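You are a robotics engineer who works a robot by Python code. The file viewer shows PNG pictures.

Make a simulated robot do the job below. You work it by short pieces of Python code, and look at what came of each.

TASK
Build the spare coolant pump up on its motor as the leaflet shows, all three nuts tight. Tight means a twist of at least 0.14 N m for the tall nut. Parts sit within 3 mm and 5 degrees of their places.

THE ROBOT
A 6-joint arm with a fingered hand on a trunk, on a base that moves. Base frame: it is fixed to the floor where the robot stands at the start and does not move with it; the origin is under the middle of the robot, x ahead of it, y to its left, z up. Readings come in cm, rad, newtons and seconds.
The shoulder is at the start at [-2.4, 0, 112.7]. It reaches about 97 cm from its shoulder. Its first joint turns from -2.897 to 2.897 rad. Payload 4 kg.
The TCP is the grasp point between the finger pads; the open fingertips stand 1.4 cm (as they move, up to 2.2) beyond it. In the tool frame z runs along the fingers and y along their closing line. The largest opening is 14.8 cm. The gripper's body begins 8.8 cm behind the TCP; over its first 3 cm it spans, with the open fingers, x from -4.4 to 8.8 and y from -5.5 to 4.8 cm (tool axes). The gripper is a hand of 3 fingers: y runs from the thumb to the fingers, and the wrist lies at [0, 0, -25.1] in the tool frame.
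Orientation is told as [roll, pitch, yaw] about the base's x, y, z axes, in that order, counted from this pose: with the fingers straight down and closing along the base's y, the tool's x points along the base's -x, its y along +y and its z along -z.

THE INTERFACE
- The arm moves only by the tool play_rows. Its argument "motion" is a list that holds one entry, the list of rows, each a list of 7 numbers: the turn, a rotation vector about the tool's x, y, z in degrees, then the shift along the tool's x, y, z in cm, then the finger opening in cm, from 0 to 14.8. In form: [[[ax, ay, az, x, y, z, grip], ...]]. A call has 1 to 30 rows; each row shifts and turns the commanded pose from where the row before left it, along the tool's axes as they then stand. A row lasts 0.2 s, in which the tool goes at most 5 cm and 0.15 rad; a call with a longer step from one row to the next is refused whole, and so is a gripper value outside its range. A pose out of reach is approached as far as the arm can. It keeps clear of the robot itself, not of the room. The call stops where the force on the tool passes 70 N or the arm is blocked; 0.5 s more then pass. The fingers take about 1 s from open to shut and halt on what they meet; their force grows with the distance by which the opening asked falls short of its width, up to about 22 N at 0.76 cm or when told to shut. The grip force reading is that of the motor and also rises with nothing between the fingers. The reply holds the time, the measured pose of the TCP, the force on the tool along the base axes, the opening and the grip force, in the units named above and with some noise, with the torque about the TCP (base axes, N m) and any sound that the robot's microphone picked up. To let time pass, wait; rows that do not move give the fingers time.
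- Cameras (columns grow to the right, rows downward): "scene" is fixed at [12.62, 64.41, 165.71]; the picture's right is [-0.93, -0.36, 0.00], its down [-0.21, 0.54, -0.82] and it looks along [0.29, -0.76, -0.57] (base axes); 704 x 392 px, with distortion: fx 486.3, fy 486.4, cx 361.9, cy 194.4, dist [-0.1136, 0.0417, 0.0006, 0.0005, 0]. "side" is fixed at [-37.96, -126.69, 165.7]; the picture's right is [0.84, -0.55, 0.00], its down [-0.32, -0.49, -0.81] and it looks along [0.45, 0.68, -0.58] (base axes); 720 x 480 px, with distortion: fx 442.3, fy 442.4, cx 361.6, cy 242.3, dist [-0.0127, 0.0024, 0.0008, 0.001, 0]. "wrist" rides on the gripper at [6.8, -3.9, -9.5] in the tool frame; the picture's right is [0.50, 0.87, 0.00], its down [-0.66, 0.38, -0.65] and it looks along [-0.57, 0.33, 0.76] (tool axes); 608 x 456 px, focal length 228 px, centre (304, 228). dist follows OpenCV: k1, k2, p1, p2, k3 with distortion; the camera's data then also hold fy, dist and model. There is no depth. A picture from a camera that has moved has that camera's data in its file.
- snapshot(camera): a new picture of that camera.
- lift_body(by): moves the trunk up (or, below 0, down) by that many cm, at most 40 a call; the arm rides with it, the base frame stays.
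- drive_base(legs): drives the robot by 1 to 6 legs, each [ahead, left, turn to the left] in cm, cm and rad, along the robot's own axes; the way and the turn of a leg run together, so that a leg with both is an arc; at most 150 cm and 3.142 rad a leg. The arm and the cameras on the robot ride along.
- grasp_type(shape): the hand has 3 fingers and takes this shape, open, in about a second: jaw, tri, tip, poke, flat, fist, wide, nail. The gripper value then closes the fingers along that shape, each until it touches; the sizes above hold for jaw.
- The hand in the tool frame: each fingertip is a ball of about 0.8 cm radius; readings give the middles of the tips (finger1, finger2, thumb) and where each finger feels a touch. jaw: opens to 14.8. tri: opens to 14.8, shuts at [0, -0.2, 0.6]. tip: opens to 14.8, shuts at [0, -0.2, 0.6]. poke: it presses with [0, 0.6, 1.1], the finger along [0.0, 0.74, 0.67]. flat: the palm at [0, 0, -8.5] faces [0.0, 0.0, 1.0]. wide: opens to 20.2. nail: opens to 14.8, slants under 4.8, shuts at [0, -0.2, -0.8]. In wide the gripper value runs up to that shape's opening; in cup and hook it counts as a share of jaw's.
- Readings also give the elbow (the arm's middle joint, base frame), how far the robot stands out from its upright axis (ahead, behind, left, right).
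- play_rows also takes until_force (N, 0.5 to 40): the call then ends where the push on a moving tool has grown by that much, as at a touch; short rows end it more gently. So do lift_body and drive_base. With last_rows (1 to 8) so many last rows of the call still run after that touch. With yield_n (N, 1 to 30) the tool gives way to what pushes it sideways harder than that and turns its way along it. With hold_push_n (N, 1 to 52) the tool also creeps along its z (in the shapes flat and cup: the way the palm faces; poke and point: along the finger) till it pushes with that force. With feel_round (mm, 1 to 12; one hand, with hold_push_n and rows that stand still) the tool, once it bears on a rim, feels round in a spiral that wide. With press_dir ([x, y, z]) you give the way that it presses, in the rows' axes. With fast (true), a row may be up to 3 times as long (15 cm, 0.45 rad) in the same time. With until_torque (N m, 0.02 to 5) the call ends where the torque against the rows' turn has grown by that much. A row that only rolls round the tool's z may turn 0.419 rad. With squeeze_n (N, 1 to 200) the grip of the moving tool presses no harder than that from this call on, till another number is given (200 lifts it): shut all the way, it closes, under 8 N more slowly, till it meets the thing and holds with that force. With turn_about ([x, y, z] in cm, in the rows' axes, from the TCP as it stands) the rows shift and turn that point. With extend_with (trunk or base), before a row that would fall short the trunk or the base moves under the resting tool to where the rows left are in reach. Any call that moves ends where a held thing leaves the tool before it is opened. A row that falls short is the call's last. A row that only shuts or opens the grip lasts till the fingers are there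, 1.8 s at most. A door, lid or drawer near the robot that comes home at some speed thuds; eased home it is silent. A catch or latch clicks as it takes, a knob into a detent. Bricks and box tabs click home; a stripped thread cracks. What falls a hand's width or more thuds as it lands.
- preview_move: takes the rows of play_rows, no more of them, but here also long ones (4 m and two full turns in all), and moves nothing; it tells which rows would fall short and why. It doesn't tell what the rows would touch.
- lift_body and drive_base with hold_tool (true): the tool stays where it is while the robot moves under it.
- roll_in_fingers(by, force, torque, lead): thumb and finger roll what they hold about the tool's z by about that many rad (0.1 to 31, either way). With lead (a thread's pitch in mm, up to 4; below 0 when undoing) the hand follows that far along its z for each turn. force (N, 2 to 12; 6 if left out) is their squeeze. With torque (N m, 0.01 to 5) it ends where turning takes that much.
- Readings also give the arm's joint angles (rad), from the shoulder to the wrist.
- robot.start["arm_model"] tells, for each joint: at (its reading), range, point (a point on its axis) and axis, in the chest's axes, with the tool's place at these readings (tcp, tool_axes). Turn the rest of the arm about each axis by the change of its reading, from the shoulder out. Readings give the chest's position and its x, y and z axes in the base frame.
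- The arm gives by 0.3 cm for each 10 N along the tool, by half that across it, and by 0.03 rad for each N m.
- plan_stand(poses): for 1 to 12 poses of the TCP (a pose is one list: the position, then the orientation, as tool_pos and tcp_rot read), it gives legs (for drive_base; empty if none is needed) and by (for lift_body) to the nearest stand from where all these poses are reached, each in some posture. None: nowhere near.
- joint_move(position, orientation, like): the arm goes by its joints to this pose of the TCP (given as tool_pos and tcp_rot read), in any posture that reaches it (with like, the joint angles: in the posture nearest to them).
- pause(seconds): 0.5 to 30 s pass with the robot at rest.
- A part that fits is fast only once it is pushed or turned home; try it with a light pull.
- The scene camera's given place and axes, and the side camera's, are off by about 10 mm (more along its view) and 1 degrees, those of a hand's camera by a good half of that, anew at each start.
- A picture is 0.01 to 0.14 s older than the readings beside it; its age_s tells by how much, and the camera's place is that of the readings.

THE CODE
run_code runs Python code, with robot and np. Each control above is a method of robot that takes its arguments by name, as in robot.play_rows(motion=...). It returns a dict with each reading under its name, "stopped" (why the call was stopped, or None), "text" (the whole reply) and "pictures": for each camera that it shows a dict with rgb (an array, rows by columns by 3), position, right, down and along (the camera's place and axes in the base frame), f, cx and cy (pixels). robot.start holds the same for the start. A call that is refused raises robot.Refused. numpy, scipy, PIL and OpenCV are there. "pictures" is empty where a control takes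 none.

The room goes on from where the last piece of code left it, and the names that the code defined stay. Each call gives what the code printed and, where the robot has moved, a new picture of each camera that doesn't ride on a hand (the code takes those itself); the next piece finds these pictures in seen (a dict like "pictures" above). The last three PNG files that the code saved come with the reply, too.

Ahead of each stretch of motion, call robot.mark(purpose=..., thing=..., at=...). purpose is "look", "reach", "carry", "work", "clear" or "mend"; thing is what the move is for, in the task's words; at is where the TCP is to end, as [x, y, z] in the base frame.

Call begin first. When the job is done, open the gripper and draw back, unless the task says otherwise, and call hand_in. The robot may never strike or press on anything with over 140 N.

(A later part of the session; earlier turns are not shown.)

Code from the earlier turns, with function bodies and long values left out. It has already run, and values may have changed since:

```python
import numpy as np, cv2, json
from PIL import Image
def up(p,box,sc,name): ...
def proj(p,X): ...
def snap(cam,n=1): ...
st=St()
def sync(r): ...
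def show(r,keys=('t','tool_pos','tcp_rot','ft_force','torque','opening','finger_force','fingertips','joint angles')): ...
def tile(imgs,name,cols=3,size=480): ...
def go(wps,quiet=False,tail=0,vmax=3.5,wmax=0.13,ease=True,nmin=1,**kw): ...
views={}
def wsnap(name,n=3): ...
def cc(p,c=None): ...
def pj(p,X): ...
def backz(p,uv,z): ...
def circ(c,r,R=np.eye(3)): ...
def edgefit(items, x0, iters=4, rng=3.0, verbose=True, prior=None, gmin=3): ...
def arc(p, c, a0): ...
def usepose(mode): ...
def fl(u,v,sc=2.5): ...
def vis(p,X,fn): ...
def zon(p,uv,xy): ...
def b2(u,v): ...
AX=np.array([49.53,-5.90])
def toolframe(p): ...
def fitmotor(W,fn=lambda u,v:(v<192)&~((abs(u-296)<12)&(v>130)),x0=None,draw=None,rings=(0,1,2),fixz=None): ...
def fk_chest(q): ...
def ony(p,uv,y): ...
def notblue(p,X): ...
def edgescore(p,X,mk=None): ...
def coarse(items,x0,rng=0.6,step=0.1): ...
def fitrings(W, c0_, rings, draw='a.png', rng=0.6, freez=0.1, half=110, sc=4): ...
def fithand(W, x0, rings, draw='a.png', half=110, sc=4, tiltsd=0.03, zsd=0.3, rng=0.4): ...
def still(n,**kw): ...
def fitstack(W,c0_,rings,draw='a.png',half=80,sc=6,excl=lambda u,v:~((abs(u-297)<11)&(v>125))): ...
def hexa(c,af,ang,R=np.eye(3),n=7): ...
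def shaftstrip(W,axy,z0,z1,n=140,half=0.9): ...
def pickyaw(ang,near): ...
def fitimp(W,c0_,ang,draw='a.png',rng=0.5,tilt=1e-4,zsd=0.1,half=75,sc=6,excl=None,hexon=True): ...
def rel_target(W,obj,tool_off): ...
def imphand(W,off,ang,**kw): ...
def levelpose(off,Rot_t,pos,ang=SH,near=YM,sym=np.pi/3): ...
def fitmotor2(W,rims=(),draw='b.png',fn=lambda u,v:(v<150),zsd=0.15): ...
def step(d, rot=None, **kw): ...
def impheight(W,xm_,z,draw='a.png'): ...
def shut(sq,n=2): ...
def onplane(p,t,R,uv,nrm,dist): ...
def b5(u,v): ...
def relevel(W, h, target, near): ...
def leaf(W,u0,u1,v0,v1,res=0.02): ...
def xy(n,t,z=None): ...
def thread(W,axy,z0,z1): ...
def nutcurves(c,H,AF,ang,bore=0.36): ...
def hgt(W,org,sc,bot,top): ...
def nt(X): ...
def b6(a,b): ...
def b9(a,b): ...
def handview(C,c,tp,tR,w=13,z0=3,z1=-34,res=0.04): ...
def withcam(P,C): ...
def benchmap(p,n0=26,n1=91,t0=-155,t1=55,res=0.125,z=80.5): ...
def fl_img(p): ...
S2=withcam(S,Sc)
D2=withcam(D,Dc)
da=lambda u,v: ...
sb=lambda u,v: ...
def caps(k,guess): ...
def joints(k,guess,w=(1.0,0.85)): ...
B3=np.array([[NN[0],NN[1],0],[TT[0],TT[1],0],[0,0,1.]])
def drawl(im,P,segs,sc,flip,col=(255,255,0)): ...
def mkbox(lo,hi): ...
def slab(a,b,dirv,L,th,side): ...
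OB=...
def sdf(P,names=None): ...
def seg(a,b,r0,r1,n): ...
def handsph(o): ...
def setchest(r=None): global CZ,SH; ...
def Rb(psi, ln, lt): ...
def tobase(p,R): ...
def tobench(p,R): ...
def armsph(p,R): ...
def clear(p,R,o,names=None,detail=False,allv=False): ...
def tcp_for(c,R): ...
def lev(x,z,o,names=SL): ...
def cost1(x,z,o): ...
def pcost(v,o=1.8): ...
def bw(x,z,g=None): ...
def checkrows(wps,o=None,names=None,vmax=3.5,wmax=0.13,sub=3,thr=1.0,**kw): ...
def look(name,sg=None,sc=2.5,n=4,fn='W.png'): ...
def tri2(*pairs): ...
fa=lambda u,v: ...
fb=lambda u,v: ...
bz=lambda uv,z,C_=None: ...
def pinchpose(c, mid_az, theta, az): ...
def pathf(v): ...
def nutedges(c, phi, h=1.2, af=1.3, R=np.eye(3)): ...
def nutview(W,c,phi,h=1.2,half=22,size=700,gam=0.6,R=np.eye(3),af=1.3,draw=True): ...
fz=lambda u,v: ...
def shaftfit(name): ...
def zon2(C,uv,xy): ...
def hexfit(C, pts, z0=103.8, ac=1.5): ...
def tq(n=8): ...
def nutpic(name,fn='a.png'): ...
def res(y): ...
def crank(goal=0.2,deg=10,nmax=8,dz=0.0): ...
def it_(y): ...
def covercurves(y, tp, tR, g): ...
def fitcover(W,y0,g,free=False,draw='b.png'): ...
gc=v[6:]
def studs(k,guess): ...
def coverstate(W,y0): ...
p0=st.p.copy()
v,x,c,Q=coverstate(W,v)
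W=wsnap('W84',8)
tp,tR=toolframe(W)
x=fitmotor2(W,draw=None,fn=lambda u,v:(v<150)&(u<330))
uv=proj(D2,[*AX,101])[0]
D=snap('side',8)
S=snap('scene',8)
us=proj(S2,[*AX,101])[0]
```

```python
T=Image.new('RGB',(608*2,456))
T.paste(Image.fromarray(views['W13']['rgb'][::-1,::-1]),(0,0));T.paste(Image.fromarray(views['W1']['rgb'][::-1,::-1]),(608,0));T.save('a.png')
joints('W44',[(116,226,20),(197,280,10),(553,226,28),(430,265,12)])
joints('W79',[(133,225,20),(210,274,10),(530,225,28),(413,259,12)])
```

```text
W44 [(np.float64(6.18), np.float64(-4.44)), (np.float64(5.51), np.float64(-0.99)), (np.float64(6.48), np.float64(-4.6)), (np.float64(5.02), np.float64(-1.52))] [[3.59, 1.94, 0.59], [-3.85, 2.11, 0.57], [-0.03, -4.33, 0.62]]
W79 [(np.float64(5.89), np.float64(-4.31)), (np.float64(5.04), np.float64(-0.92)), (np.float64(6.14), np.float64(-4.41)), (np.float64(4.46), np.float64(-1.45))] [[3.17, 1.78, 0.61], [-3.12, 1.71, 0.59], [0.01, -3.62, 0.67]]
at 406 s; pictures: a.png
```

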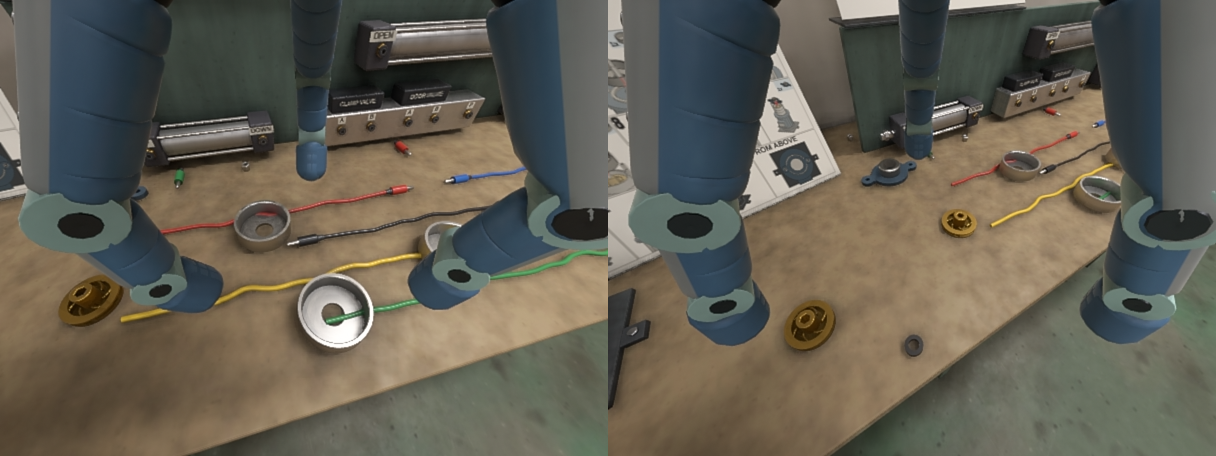

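```python
joints('W13',[(80,226,20),(160,291,10),(578,222,24),(459,276,12)])
joints('W1',[(87,226,20),(116,306,10),(575,226,26),(530,306,12)])
```

```text
W13 [(np.float64(6.67), np.float64(-4.75)), (np.float64(6.62), np.float64(-1.25)), (np.float64(6.82), np.float64(-4.83)), (np.float64(5.92), np.float64(-1.59))] [[4.76, 2.75, 0.57], [-4.76, 2.83, 0.57], [-0.06, -5.58, 0.57]]
W1 [(np.float64(6.67), np.float64(-4.79)), (np.float64(7.83), np.float64(-1.45)), (np.float64(6.73), np.float64(-4.77)), (np.float64(7.9), np.float64(-1.57))] [[7.17, 4.17, 0.58], [-7.16, 4.07, 0.68], [0.05, -8.18, 0.6]]
at 406 s; pictures: none, as the robot has not moved
```

```python
_hs={}
RH=[0.8,1.49,2.23,3.6,4.25,5.55,8.2]
def handsph(o):
    o=round(o,2)
    if o in _hs: return _hs[o]
    rho=0.8+o/2;L=[];lab=[];I=lambda v:np.interp(rho,RH,v)
    for az in (30,150,270):
        e=np.array([np.cos(np.radians(az)),np.sin(np.radians(az)),0]);z=np.array([0,0,1.]);th=az==270
        M=3.4*e-9.3*z
        P=(I([4.38,4.82,5.3,6.14,6.48,6.82,6.75]) if th else I([4.35,4.72,5.08,5.89,6.18,6.67,6.7]))*e-I([3.9,3.95,4.05,4.35,4.5,4.8,4.8])*z
        Dp=(I([2.05,2.64,3.28,4.46,5.02,5.92,7.9])*e-I([1.25,1.3,1.33,1.45,1.52,1.59,1.57])*z) if th else (I([2.7,3.26,3.8,5.04,5.51,6.62,7.9])*e-I([.75,.79,.82,.92,1.0,1.25,1.45])*z);T=rho*e+0.55*z
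        s=seg(M,P,1.15 if th else 1.0,1.05 if th else .95,7)+seg(P,Dp,.95,.85,6)+seg(Dp,T,.85,.8,4);L+=s;lab+=['f%d'%az]*len(s)
    for z_,a,b in ((-9.3,4.4,4.8),(-10.5,4.4,4.8),(-11.7,4.3,4.6),(-12.9,3.9,4.1)):
        for ph in np.arange(0,360,15): L.append(((a-.9)*np.cos(np.radians(ph)),(b-.9)*np.sin(np.radians(ph)),z_,.9));lab.append('palm')
        L.append((0,0,min(z_,-11.5),3));lab.append('palm')
    for z_,r in ((-14,3.2),(-15.5,3.1),(-17,3.2),(-18.5,3.8),(-20,3.8),(-21.5,3.7)): L.append((0,0,z_,r));lab.append('neck')
    al=np.array([-0.57,0.33,0.76]);s=seg(np.array([6.8,-3.9,-9.5])-0.6*al,np.array([6.8,-3.9,-9.5])-1.7*al,1.55,1.55,2)+seg((3.3,-1.9,-11.5),(7.4,-4.25,-10.8),.7,.7,5);L+=s;lab+=['cam']*len(s)
    _hs[o]=(np.array(L),lab);return _hs[o]
OB['capL']=mkbox((66.7,-53.2,82),(72.3,-49.3,87.2));OB['capR']=mkbox((66.7,-72.3,82),(72.3,-68.4,87.2));OB['barrel']=mkbox((67.0,-68.6,82.2),(72.3,-53.2,87));OB['portR']=mkbox((65.4,-71.0,83.9),(67,-69.4,85.5))
OB['plug']=mkbox((61.3,-55.6,80),(66.8,-54,81.6));OB['pump']=mkbox((43,-1,80),(56.3,12.3,104.8))
ALL=[k for k in OB if k!='bench']
N1=np.array([64.73,-66.28]);e1=np.array([np.cos(np.radians(-20)),np.sin(np.radians(-20))]);O1=12.6
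ch=N1+e1*(1.0-(0.8+O1/2));print(ch,clear([*ch,82.4],Rb(160,0,0),O1,ALL,detail=2.5))
print(clear([*(N1-4.6*e1),81.4],Rb(160,0,0),2.2,ALL,detail=2.5))
robot.mark(purpose='clear',thing='cover',at=[49.5,-5.9,108])
r=robot.play_rows(motion=[[[0,0,0,0,0,-0.2,5.0],[0,0,0,0,0,-0.2,5.6],[0,0,0,0,0,0,5.6]]]);sync(r);st.grip=5.6;show(r)
robot.mark(purpose='reach',thing='second nut',at=[float(v) for v in np.r_[ch,82.45]@B3])
wps=[(st.p+[0,0,3.2],None,5.8),(np.array([48,-16,109.5]),-1.7,6.5),bw([54,-50,100,150,0,0][:2]+[150,0,0],100,10),bw([*(ch-[1.2,0]),160,0,0],90,O1),bw([*(ch-[0.2,0]),160,0,0],85.3,O1)]
checkrows(wps,names=[k for k in ALL if k!='pump'])
r=go(wps)
W=look('W85',n=8)
```

```text
[ 59.   -64.19] ([(0.22, 'barrel', 'f150'), (1.03, 'capR', 'f150'), (1.86, 'portR', 'f150')], np.float64(63.4))
([(1.01, 'barrel', 'f150'), (1.67, 'capR', 'f150'), (2.1, 'portR', 'f150')], np.float64(64.9))
stopped: None | t=407.0 tool_pos=[49.29, -5.93, 104.75] tcp_rot=[-0.003, -0.002, -1.809] ft_force=[1.1, 0.4, -0.6] torque=[-0.04, -0.03, -0.03] opening=5.84 finger_force=0.0 fingertips=[[3.06, 1.85, 0.64], [-3.07, 1.84, 0.64], [0.0, -3.64, 0.52]] joint angles=[-0.672, 0.209, 0.0, 1.89, -0.099, 0.946, 0.721]
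    ["joints allow a turn about the tool's z of: [2.269, -3.665]", 'stops so far: 1']
26 rows; min 0.42 row 25 [ 58.8 -64.2  85.3] ([(0.42, 'barrel', 'f150')], np.float64(63.1))
stopped: None | t=412.5 tool_pos=[42.42, -75.86, 85.37] tcp_rot=[-0.002, -0.003, -1.107] ft_force=[-0.4, 0.0, 0.3] torque=[0.02, 0.03, 0.0] opening=12.42 finger_force=0.0 fingertips=[[6.07, 3.48, 0.63], [-6.08, 3.56, 0.61], [0.05, -7.0, 0.49]] joint angles=[0.745, 0.916, 0.0, 1.241, 0.108, 0.888, -1.515]
    ["joints allow a turn about the tool's z of: [4.538, -1.396]", 'stops so far: 1']
at 412 s; pictures: scene, side, W.png
```

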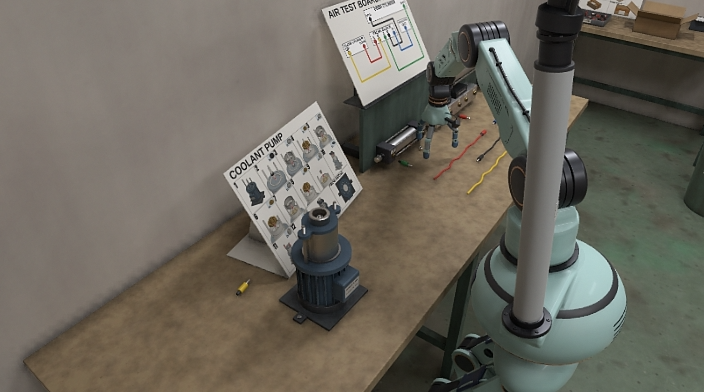

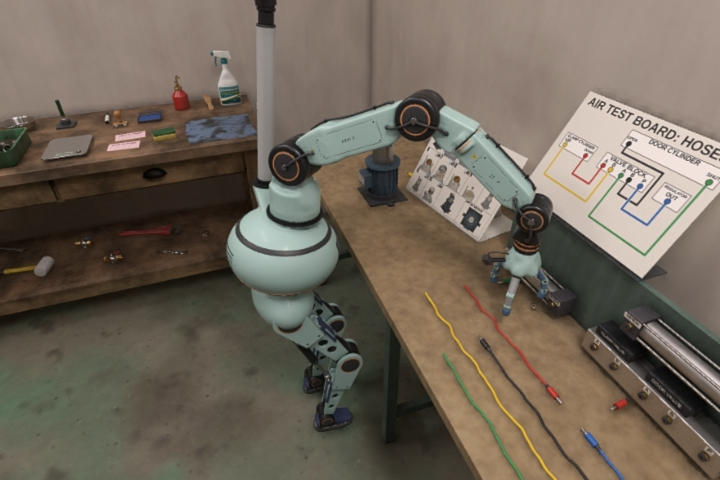

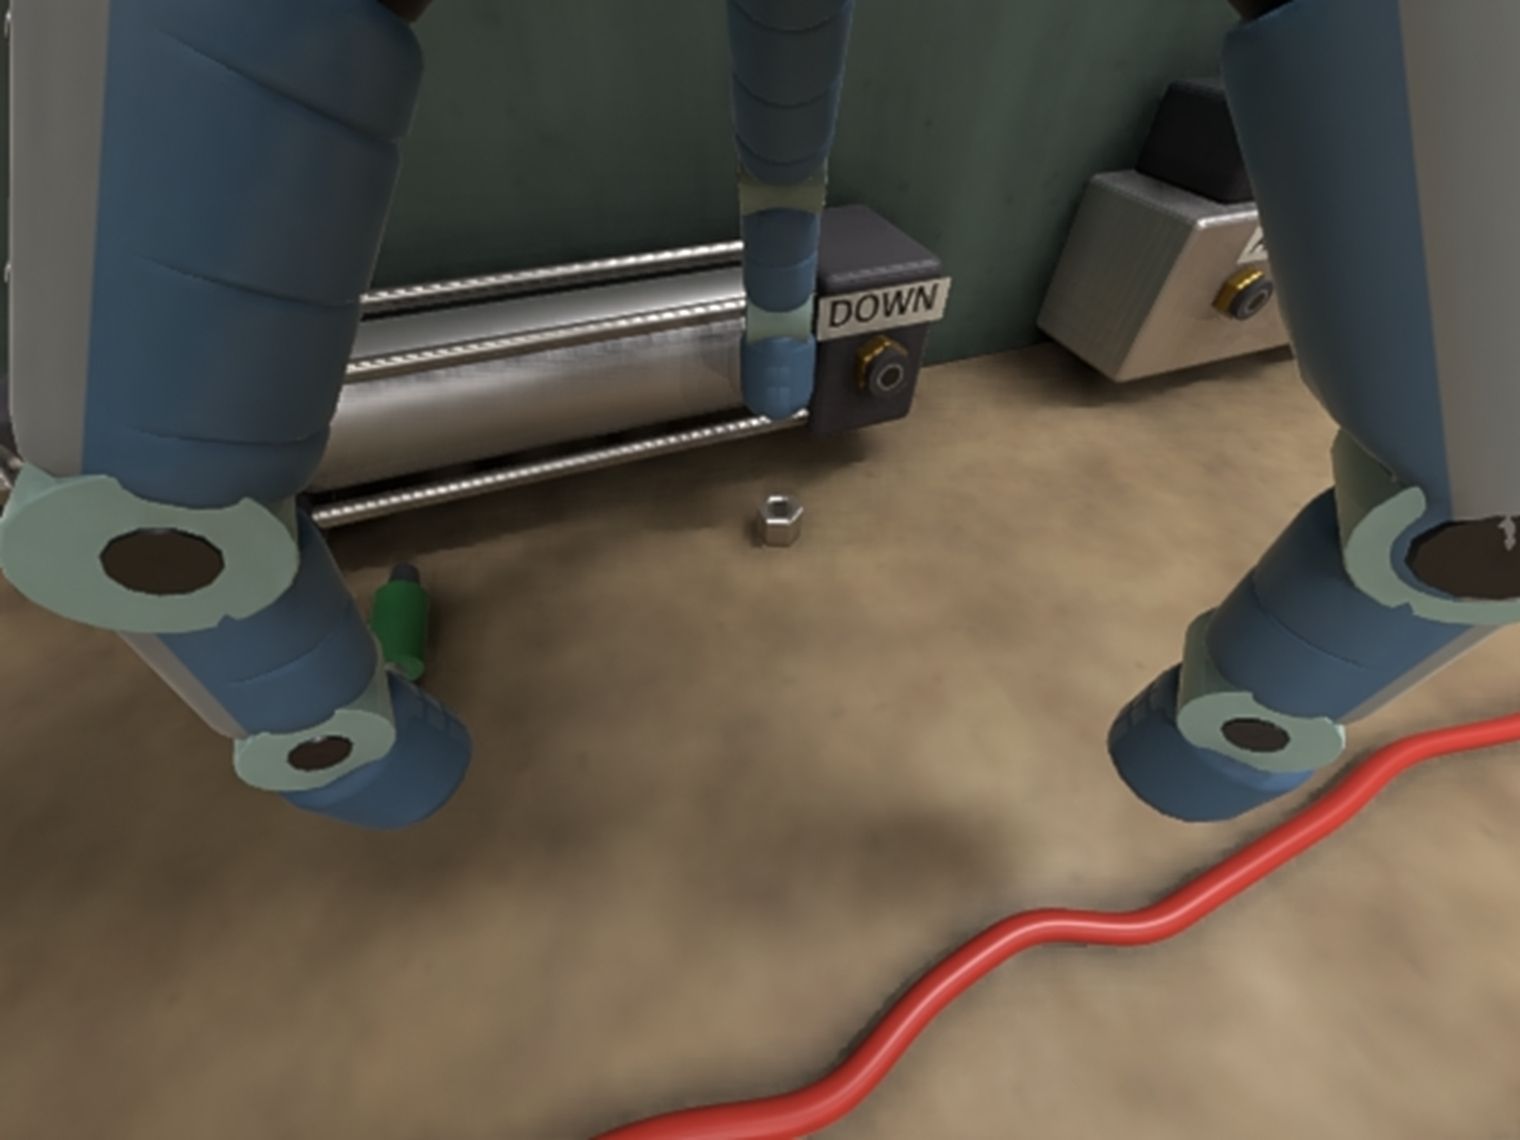

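```python
C=cc(W);tp,tR=toolframe(W)
n1=backz(C,fl(781,506),81.1)[0];tip=tp+tR@W['tips'][1];print('nut',nt(n1),'tip',nt(tip),'tool',nt(tp),nt(st.p))
Image.fromarray(np.hstack([nutview(W,n1-[0,0,1.1],10-13.4,h=1.1,draw=d,half=18,gam=.9) for d in (False,True)])).save('a.png')
print(pj(C,tip)[0],fl(777,385))
d=np.r_[(B3@n1)[:2]+e1*0.95-(B3@tip)[:2],81.82-tip[2]];print(d)
```

```text
nut [ 64.75 -66.46  81.1 ] tip [ 65.63 -66.51  84.73] tool [ 58.99 -64.14  85.35] [ 58.8  -64.19  85.3 ]
[[297.17 298.36]] (296.5, 301.3)
[ 0.02 -0.27 -2.91]
at 412 s; pictures: a.png
```

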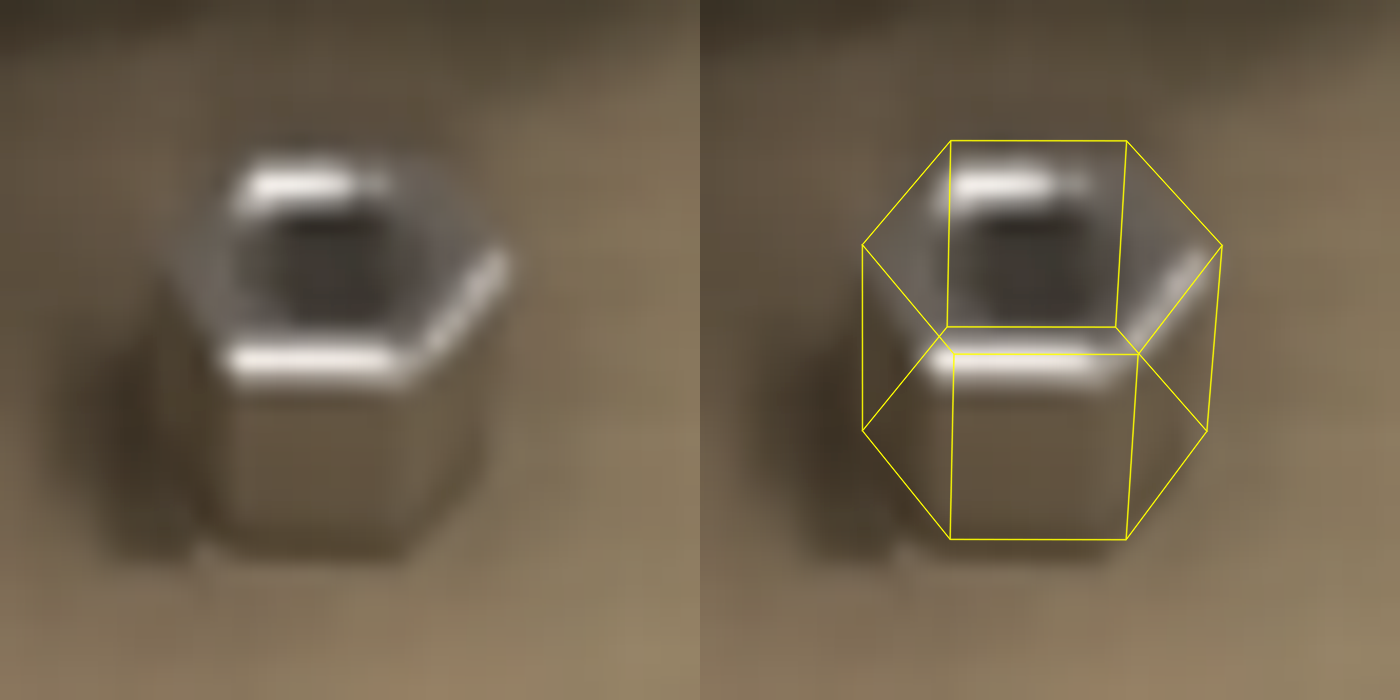

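```python
d2=np.array([-0.05,-0.23,0])
r=go([(st.p+(d2+[0,0,-1.8])@B3,None,None),(st.p+(d2+[0,0,-3.05])@B3,None,None)],vmax=0.6,until_force=4,tail=2)
W=wsnap('W86',6);usepose('pic');F=np.ascontiguousarray(W['rgb'][::-1,::-1]);up(F,(272,130,352,220),9,'a.png')
```

```text
stopped: None | t=414.5 tool_pos=[42.24, -76.24, 82.25] tcp_rot=[-0.003, -0.008, -1.107] ft_force=[0.2, -0.2, 1.0] torque=[-0.07, -0.07, -0.04] opening=12.42 finger_force=0.1 fingertips=[[6.07, 3.48, 0.63], [-6.14, 3.62, 0.64], [0.05, -7.0, 0.49]] joint angles=[0.745, 0.97, 0.0, 1.229, 0.115, 0.841, -1.524]
    ['mean force: [0.27, 0.36, 1.36]', 'touch: [-, [-5.91, 3.36, 1.09], -]', "joints allow a turn about the tool's z of: [4.538, -1.396]", 'stops so far: 1']
at 415 s; pictures: scene, side, a.png
```

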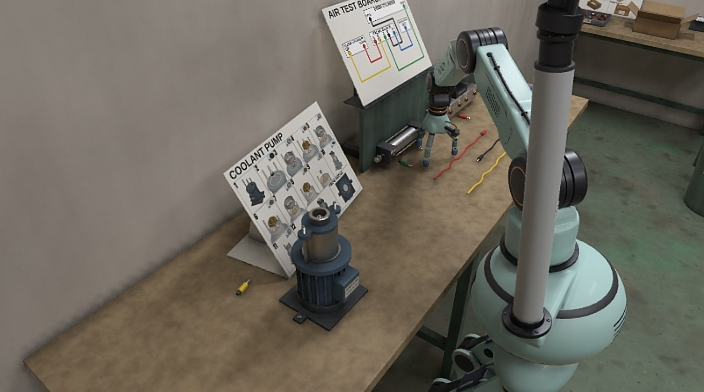

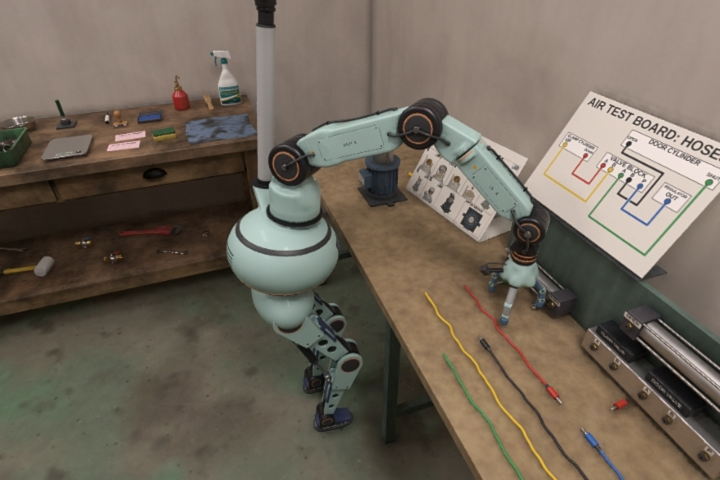

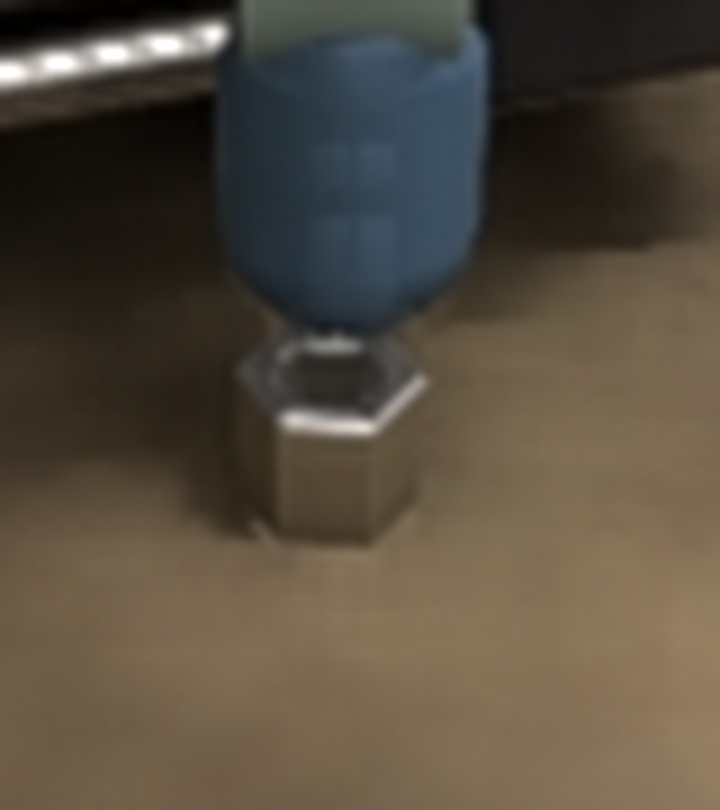

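```python
robot.mark(purpose='work',thing='second nut',at=[float(v) for v in st.p+np.r_[-4.6*e1,0]@B3])
r=go([(st.p+np.r_[-4.6*e1,-0.05]@B3,None,None)],vmax=0.7,tail=1)
W=wsnap('W87',6);usepose('pic');F=np.ascontiguousarray(W['rgb'][::-1,::-1]);up(F,(272,130,352,220),9,'a.png')
```

```text
stopped: None | t=416.8 tool_pos=[38.34, -73.74, 82.22] tcp_rot=[0.002, -0.001, -1.1] ft_force=[-0.2, -0.1, -0.2] torque=[0.01, -0.01, 0.01] opening=12.57 finger_force=0.0 fingertips=[[6.07, 3.48, 0.63], [-6.03, 3.44, 0.64], [0.05, -7.0, 0.49]] joint angles=[0.777, 0.885, 0.0, 1.435, 0.136, 0.733, -1.588]
    ["joints allow a turn about the tool's z of: [4.538, -1.396]", 'stops so far: 1']
at 417 s; pictures: scene, side, a.png
```

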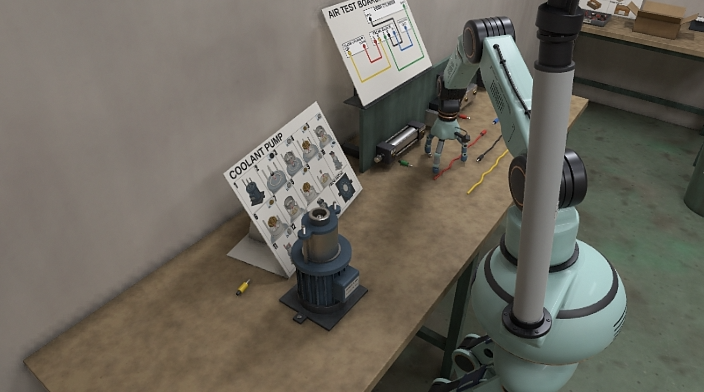

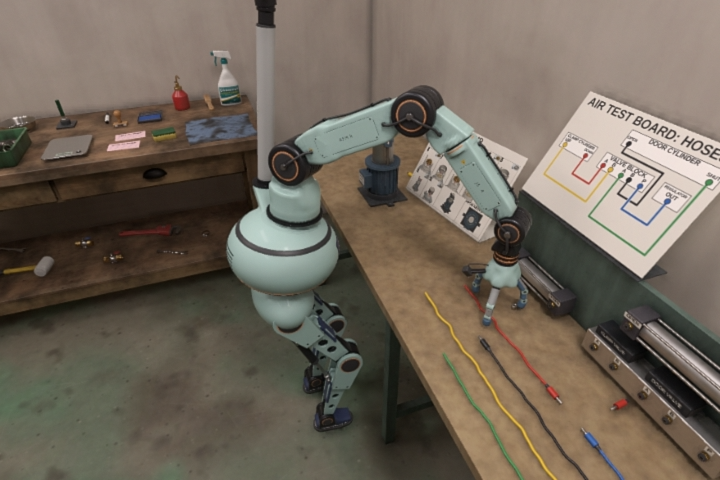

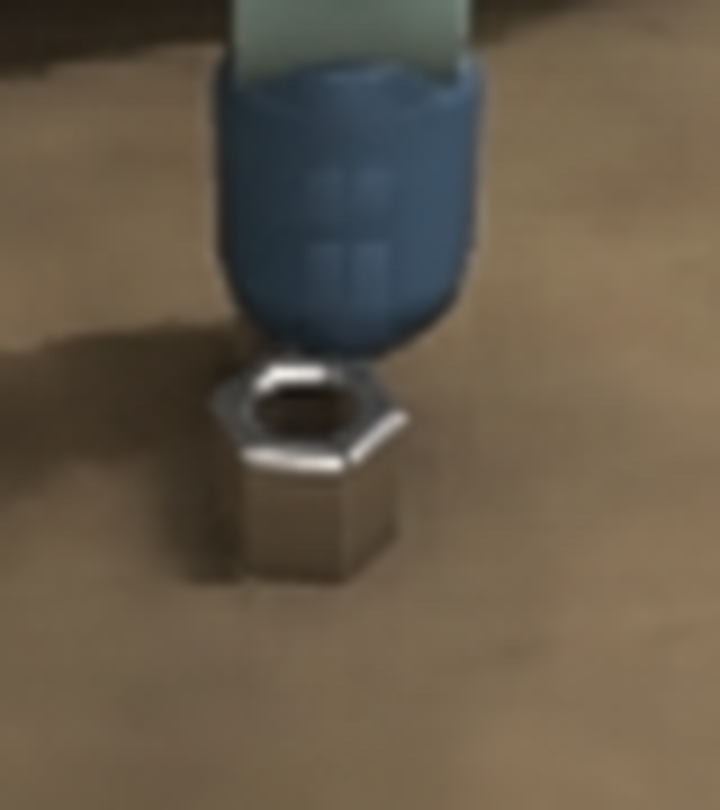

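```python
C=cc(W);tp,tR=toolframe(W)
f9=lambda u,v:(607-(272+(u+.5)/9-.5),455-(130+(v+.5)/9-.5))
P=backz(C,np.array([f9(*q) for q in ((208,402),(268,350),(368,358),(412,418),(348,475),(243,460))]),81.1);n1=P.mean(0);ang=np.degrees(np.angle(np.exp(6j*np.arctan2(*(P-n1)[:,1::-1].T)).mean())/6)
print(nt(n1),np.linalg.norm(P-n1,axis=1).round(2),ang,ang+13.4)
psi=ang+13.4+30;psi=psi+60*round((160-psi)/60);print(psi)
tg=st.p+np.r_[n1[:2]-tp[:2],0];tg[2]=83.0
robot.mark(purpose='reach',thing='second nut',at=[float(tg[0]),float(tg[1]),81.4])
Rg=B3.T@Rb(psi,0,0)
wps=[(st.p+np.r_[0.5*e1,1.1]@B3,None,12.0),(st.p+(tg-st.p)*[.8,.8,0]+[0,0,1.5],Rg,4.6),(tg,Rg,2.3)]
checkrows(wps,names=ALL,vmax=1.2)
r=go(wps,vmax=1.2,tail=2)
W=wsnap('W88',6);usepose('pic');F=np.ascontiguousarray(W['rgb'][::-1,::-1]);up(F,(272,210,352,300),12,'a.png')
```

```text
[ 59.83 -64.44  81.1 ] [0.76 0.83 0.81 0.79 0.85 0.78] -10.66192813833735 2.7380718616626503
152.73807186166266
7 rows; min 1.99 row 6 [ 59.7 -64.3  83. ] ([(1.99, 'barrel', 'f150'), (2.25, 'capR', 'f150')], np.float64(64.0))
stopped: None | t=419.1 tool_pos=[43.22, -76.4, 83.06] tcp_rot=[-0.001, 0.001, -1.228] ft_force=[-0.6, -0.3, 0.1] torque=[-0.04, 0.01, -0.03] opening=2.84 finger_force=0.0 fingertips=[[1.36, 0.83, 0.41], [-1.35, 0.78, 0.39], [-0.04, -2.21, 0.54]] joint angles=[0.737, 0.979, 0.0, 1.183, 0.11, 0.887, -1.388]
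    ['mean force: [0.36, -0.03, -0.06]', "joints allow a turn about the tool's z of: [4.363, -1.571]", 'stops so far: 1']
at 419 s; pictures: scene, side, a.png
```

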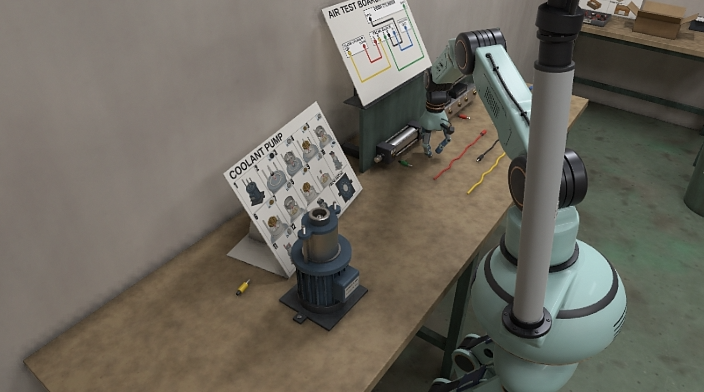

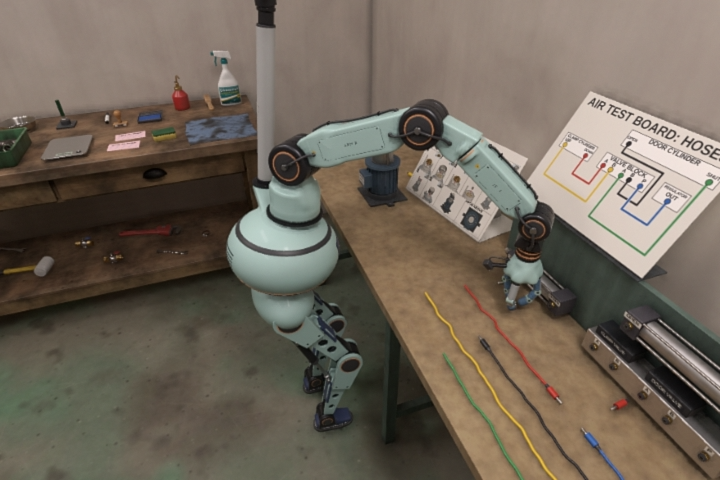

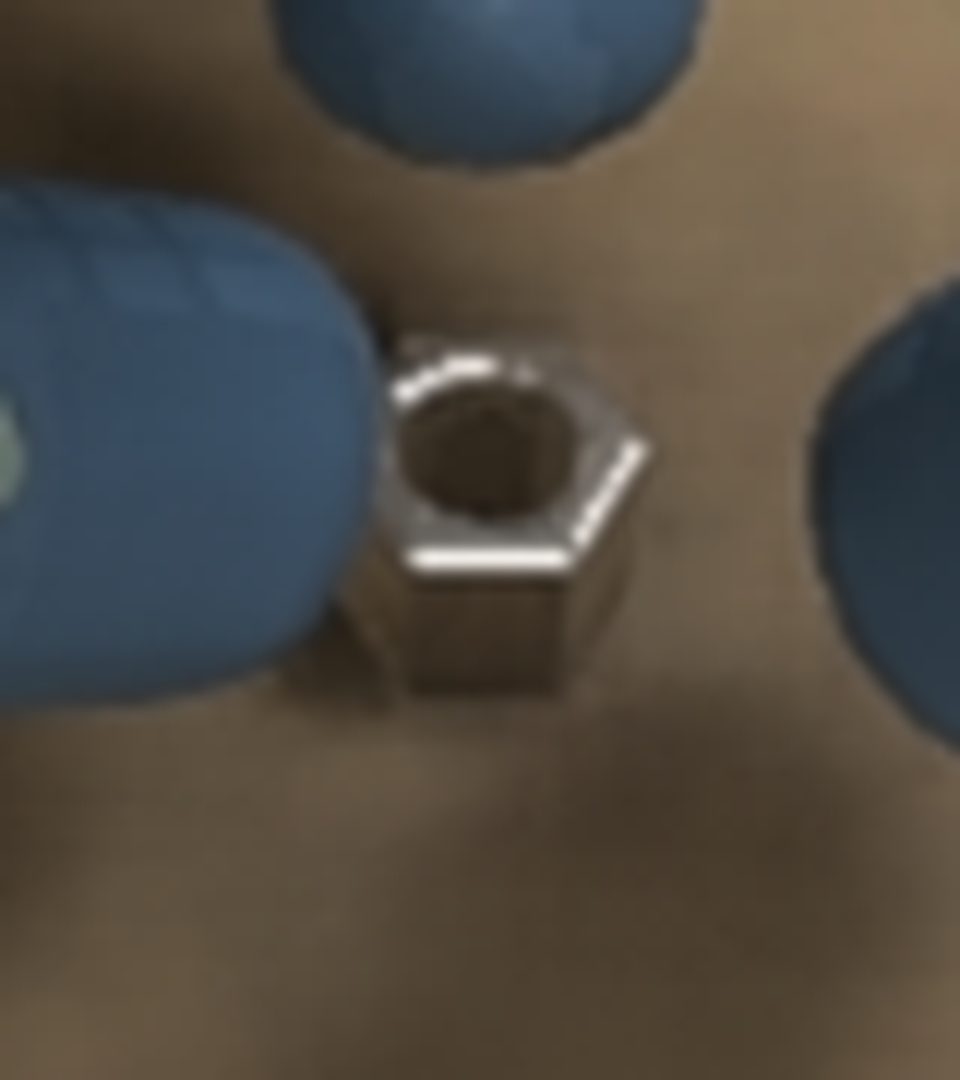

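```python
C=cc(W);tp,tR=toolframe(W);n1=backz(C,fz(488,452),81.1)[0];print(n1-tp,tp)
r=go([(st.p+np.r_[n1[:2]-tp[:2],-0.5],None,2.8),(st.p+np.r_[n1[:2]-tp[:2],81.42-tp[2]],None,2.8)],vmax=0.5,until_force=3,squeeze_n=7)
r=shut(7,3)
W=wsnap('W89',6);usepose('pic');F=np.ascontiguousarray(W['rgb'][::-1,::-1]);up(F,(272,210,352,300),12,'a.png')
```

```text
[-0.    0.02 -1.87] [ 43.32 -76.53  82.97]
stopped: None | t=420.4 tool_pos=[43.3, -76.3, 81.66] tcp_rot=[-0.003, 0.001, -1.228] ft_force=[0.0, -0.6, 0.9] torque=[0.0, 0.0, 0.01] opening=2.8 finger_force=0.1 fingertips=[[1.91, 1.13, 0.61], [-1.83, 1.13, 0.63], [0.03, -2.12, 0.66]] joint angles=[0.733, 1.007, 0.0, 1.173, 0.112, 0.869, -1.386]
    ["joints allow a turn about the tool's z of: [4.363, -1.571]", 'stops so far: 1']
stopped: None | t=421.9 tool_pos=[43.3, -76.3, 81.67] tcp_rot=[-0.001, 0.001, -1.228] ft_force=[-0.3, -0.4, 0.9] torque=[0.0, -0.01, -0.02] opening=0.89 finger_force=6.9 fingertips=[[1.14, 0.63, 0.58], [-0.98, 0.64, 0.63], [0.02, -1.14, 0.54]] joint angles=[0.733, 1.007, 0.0, 1.173, 0.112, 0.869, -1.386]
    ['mean force: [-0.05, 0.12, 0.3]', 'touch: [[0.61, 0.34, 0.57], [-0.61, 0.31, 0.58], [0.04, -0.58, 0.58]]', "joints allow a turn about the tool's z of: [4.363, -1.571]", 'stops so far: 1']
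at 422 s; pictures: scene, side, a.png
```

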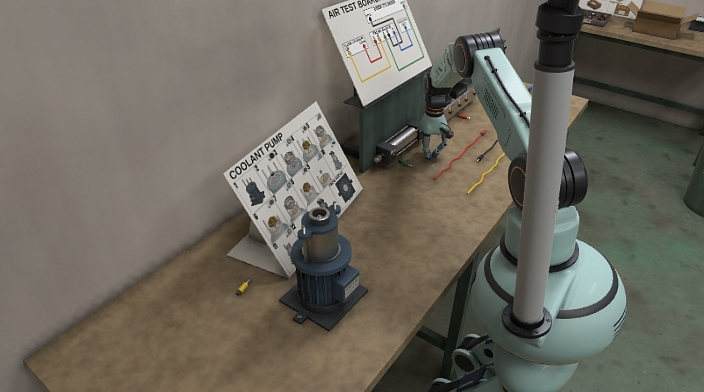

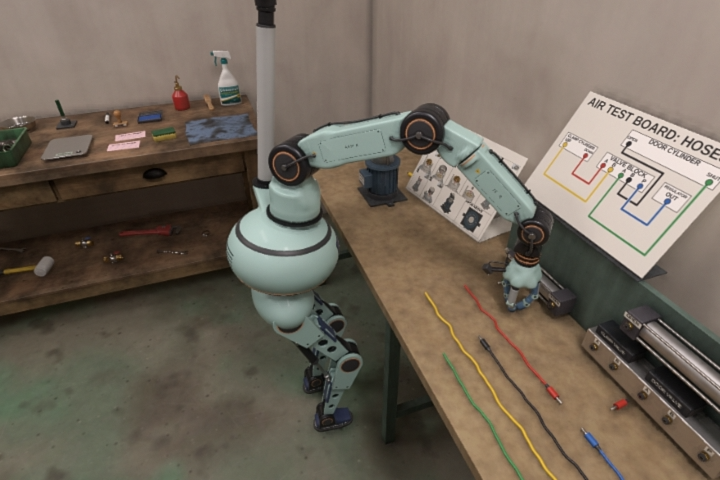

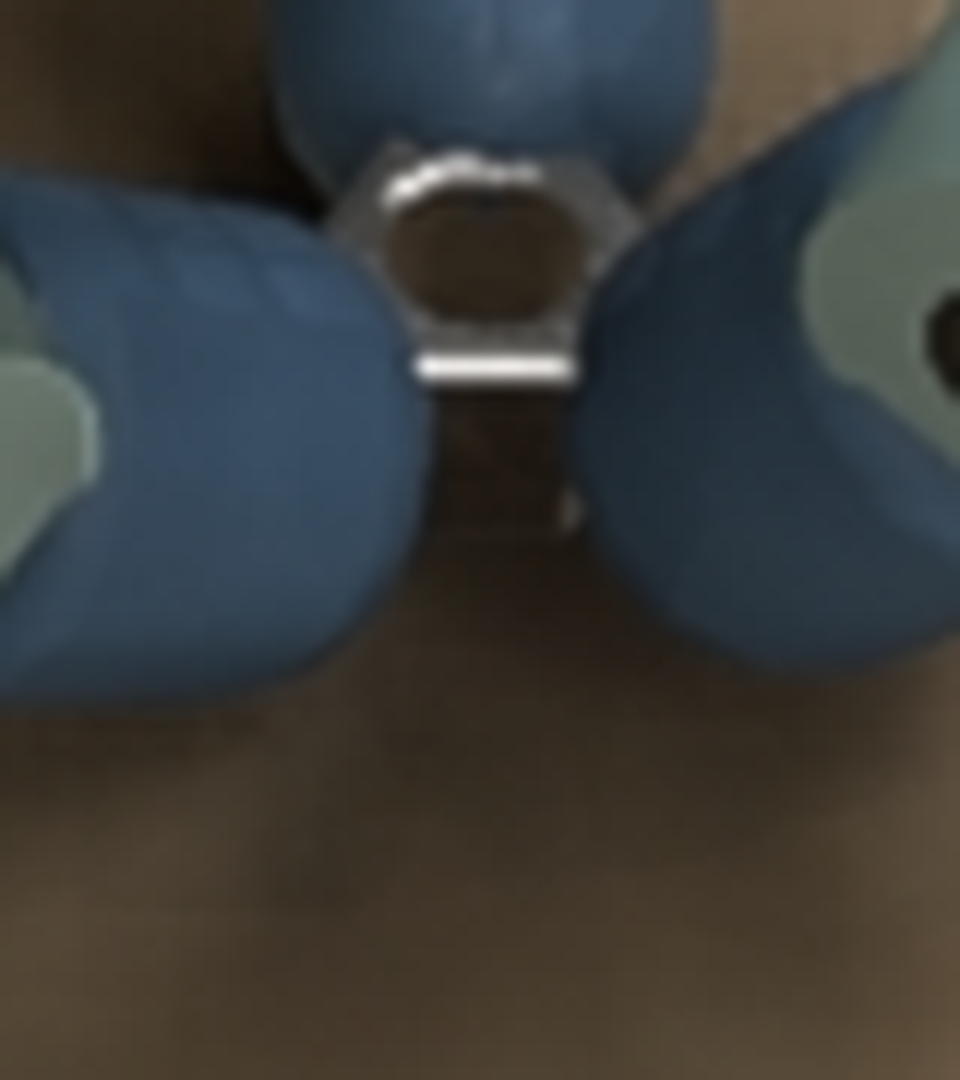

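```python
AXb=(B3@[49.56,-5.92,0])[:2];SB=AXb+[0,-5.0];SA=AXb+[0,5.0];ZC=102.8
def collarclear(stud,z,psi,o):
    Hs,lab=handsph(o);P=np.array([*stud,z])+Hs[:,:3]@Rb(psi,0,0).T
    q=np.c_[np.linalg.norm(P[:,:2]-AXb,axis=1)-2.15,P[:,2]-(ZC+1.8)]
    d=np.linalg.norm(np.maximum(q,0),axis=1)+np.minimum(q.max(1),0)-Hs[:,3];return round(float(d.min()),2)
for z,o in ((104.75,0.95),(104.3,0.95),(104.3,2.2),(105.3,2.2),(105.6,2.2)):
    print(z,o,[(psi,collarclear(SB,z,psi,o)) for psi in range(130,-40,-10)])
```

```text
104.75 0.95 [(130, -0.03), (120, 0.24), (110, 0.58), (100, 0.97), (90, 1.39), (80, 1.18), (70, 0.9), (60, 0.65), (50, 0.46), (40, 0.34), (30, 0.31), (20, 0.34), (10, 0.45), (0, 0.64), (-10, 0.89), (-20, 1.17), (-30, 1.41)]
104.3 0.95 [(130, -0.33), (120, -0.06), (110, 0.38), (100, 0.89), (90, 1.34), (80, 1.06), (70, 0.74), (60, 0.45), (50, 0.23), (40, 0.09), (30, 0.04), (20, 0.08), (10, 0.22), (0, 0.44), (-10, 0.72), (-20, 1.05), (-30, 1.36)]
104.3 2.2 [(130, -0.58), (120, -0.17), (110, 0.33), (100, 0.84), (90, 1.36), (80, 0.94), (70, 0.52), (60, 0.13), (50, -0.16), (40, -0.33), (30, -0.38), (20, -0.34), (10, -0.17), (0, 0.12), (-10, 0.5), (-20, 0.93), (-30, 1.36)]
105.3 2.2 [(130, 0.08), (120, 0.32), (110, 0.65), (100, 1.03), (90, 1.42), (80, 1.11), (70, 0.81), (60, 0.53), (50, 0.32), (40, 0.19), (30, 0.15), (20, 0.19), (10, 0.31), (0, 0.52), (-10, 0.8), (-20, 1.1), (-30, 1.42)]
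105.6 2.2 [(130, 0.31), (120, 0.51), (110, 0.8), (100, 1.15), (90, 1.46), (80, 1.16), (70, 0.87), (60, 0.61), (50, 0.42), (40, 0.29), (30, 0.25), (20, 0.29), (10, 0.41), (0, 0.61), (-10, 0.86), (-20, 1.15), (-30, 1.46)]
at 422 s; pictures: none, as the robot has not moved
```

```python
robot.mark(purpose='carry',thing='second nut',at=[float(v) for v in np.r_[SB,104.8]@B3])
wps=[(st.p+[-0.2,0,2.4],None,0),bw([55,-50,145,0,0],95,0),bw([50.5,-18,122,0,0],108.5,0),bw([SB[0],SB[1]-1.5,112,0,0],108.0,0),bw([*SB,110,0,0],106.7,0)]
checkrows(wps,names=ALL,o=1.0,vmax=3.2)
r=go(wps,vmax=3.2,tail=1)
W=look('W90',n=8)
```

```text
26 rows; min 0.55 row 25 [ 49.6   0.7 106.7] ([(0.55, 'pump', 'f150'), (0.55, 'pump', 'f270'), (0.55, 'pump', 'f30')], np.float64(46.6))
stopped: None | t=427.5 tool_pos=[48.31, -10.73, 106.41] tcp_rot=[0.006, -0.003, -1.973] ft_force=[-0.4, 0.0, -0.7] torque=[0.01, -0.01, 0.03] opening=0.89 finger_force=6.8 fingertips=[[1.04, 0.64, 0.51], [-1.13, 0.6, 0.61], [0.0, -1.06, 0.64]] joint angles=[-0.583, 0.113, 0.0, 1.96, -0.094, 0.96, 0.792]
    ['touch: [[0.57, 0.24, 0.52], [-0.55, 0.28, 0.6], [0.01, -0.58, 0.62]]', "joints allow a turn about the tool's z of: [2.094, -3.665]", 'stops so far: 1']
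at 428 s; pictures: scene, side, W.png
```

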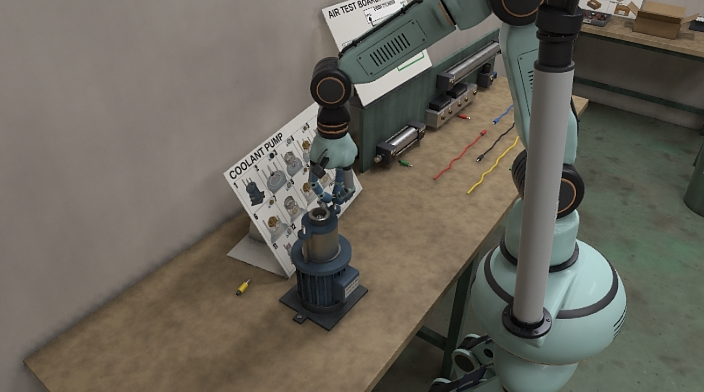

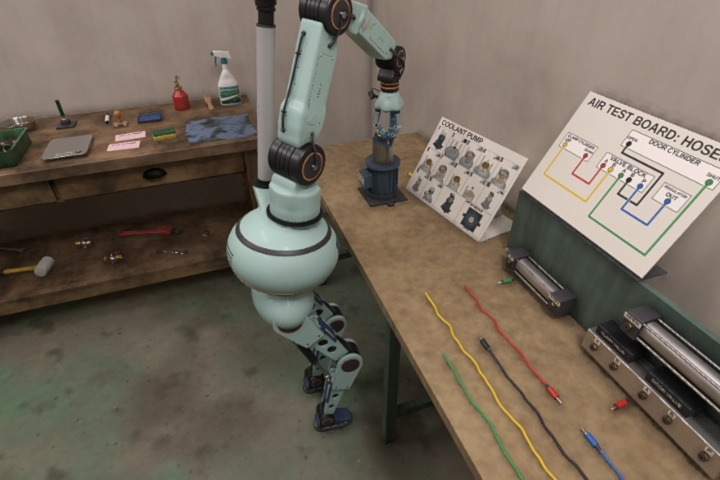

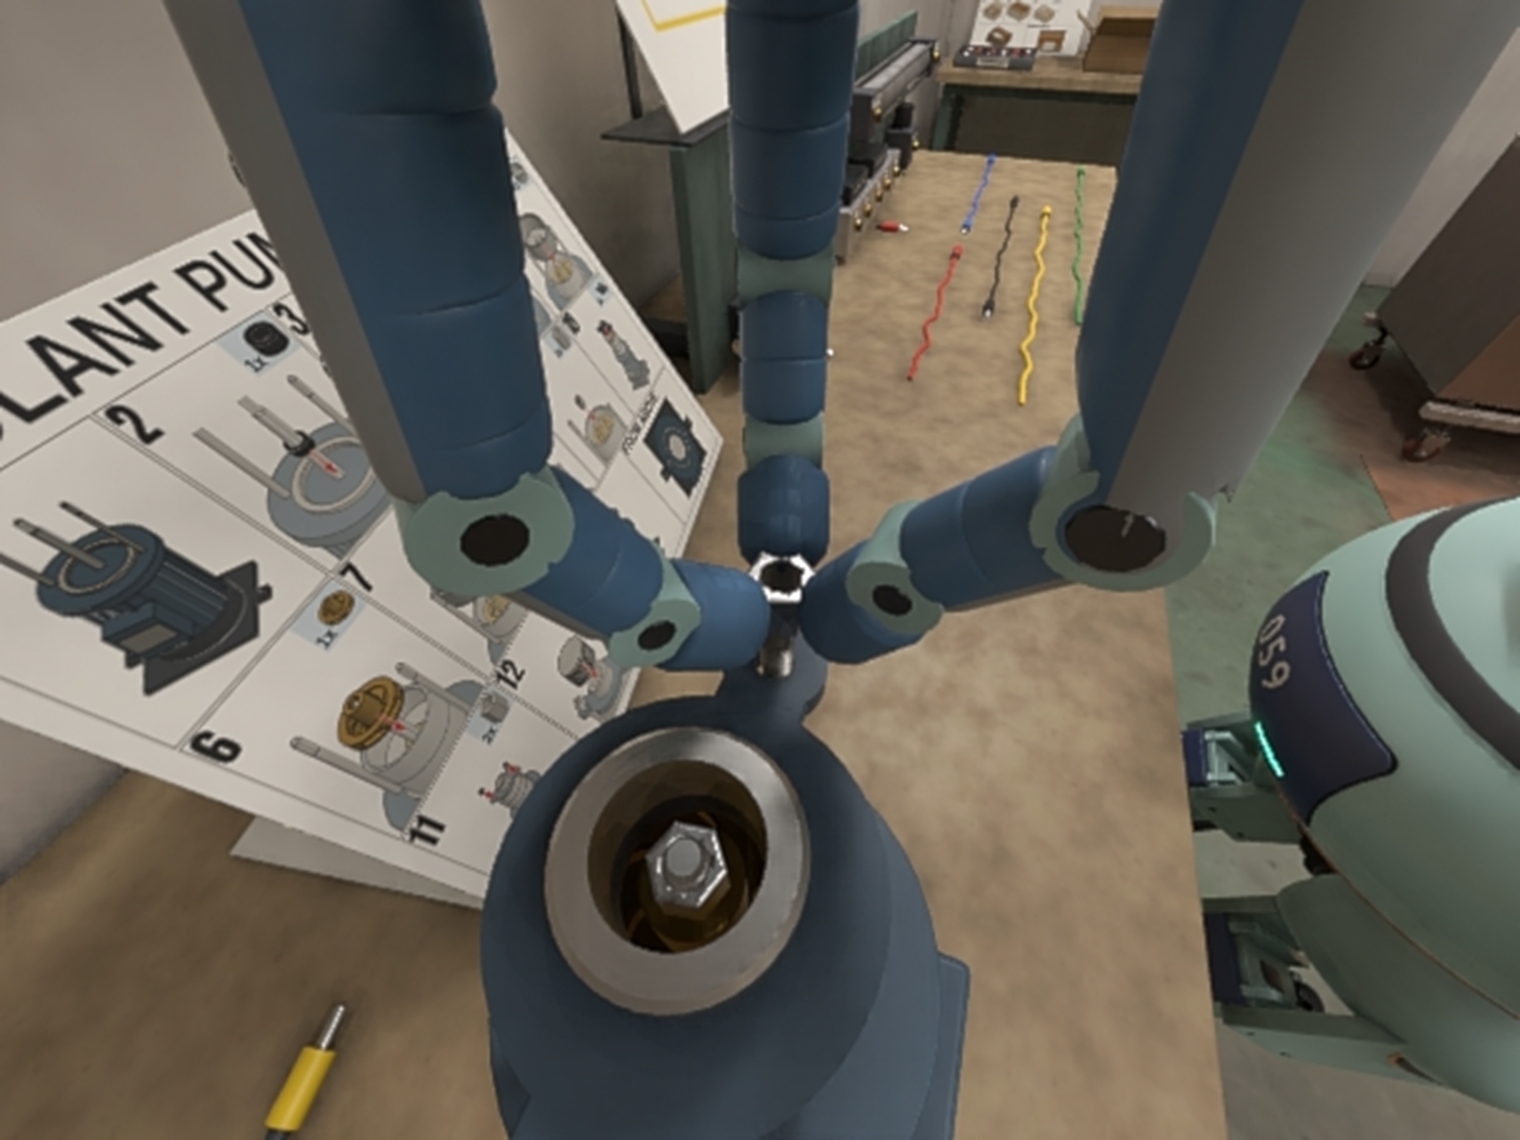

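```python
def studstate(W,sgn,uvshaft=None):
    C=cc(W);tp,tR=toolframe(W)
    def it_(v): return [(C,circ(v[:3],gc[2]),None)]
    x0=coarse(it_,[*AX,104.6],0.3)
    v=edgefit(it_,x0,iters=6,rng=2,prior=lambda v:np.array([(v[2]-104.6)/.3]))
    s=v[:2]+sgn*5*np.array([np.cos(np.radians(76.5)),np.sin(np.radians(76.5))])
    X=onplane(C,tp,tR,fz(*NUV),np.array([0,0,1.]),0.4);nb=tp+tR@[X[0],X[1],1.5]
    print('collar',v.round(2),'stud',s.round(2),'nut in hand',X.round(2),'nut bottom',nb.round(2),'d',(s-nb[:2]).round(2),'over ear',round(nb[2]-(v[2]-1.8),2))
    F=np.ascontiguousarray((255*(W['rgb'][::-1,::-1]/255.)**.7).astype(np.uint8));im=np.array(Image.fromarray(F).crop((272,210,352,300)).resize((960,1080),Image.LANCZOS))
    for r_,z in ((0.453,v[2]-1.8),(1.3,v[2]-1.8),(0.3,v[2]-0.22)):
        for q in pj(C,circ([*s,z],r_))[0]:
            u_,v_=(607-q[0]-272+.5)*12-.5,(455-q[1]-210+.5)*12-.5;cv2.circle(im,(int(u_),int(v_)),2,(255,0,0),-1)
    Image.fromarray(im).save('a.png');return v,s,nb
NUV=(488,254)
v,s,nb=studstate(W,-1)
print(backz(cc(W),fl(683,858),v[2]-0.55)[0])
```

```text
Traceback (most recent call last):
  File "code165", line 15, in <module>
    v,s,nb=studstate(W,-1)
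           ~~~~~~~~~^^^^^^
  File "code165", line 4, in studstate
    x0=coarse(it_,[*AX,104.6],0.3)
  File "code35", line 17, in coarse
    sc=sum(edgescore(p,X,m) for (p,X,_),m in zip(items(x,False),masks))
                                                 ~~~~~^^^^^^^^^
TypeError: studstate.<locals>.it_() takes 1 positional argument but 2 were given
at 428 s; pictures: none, as the robot has not moved
```

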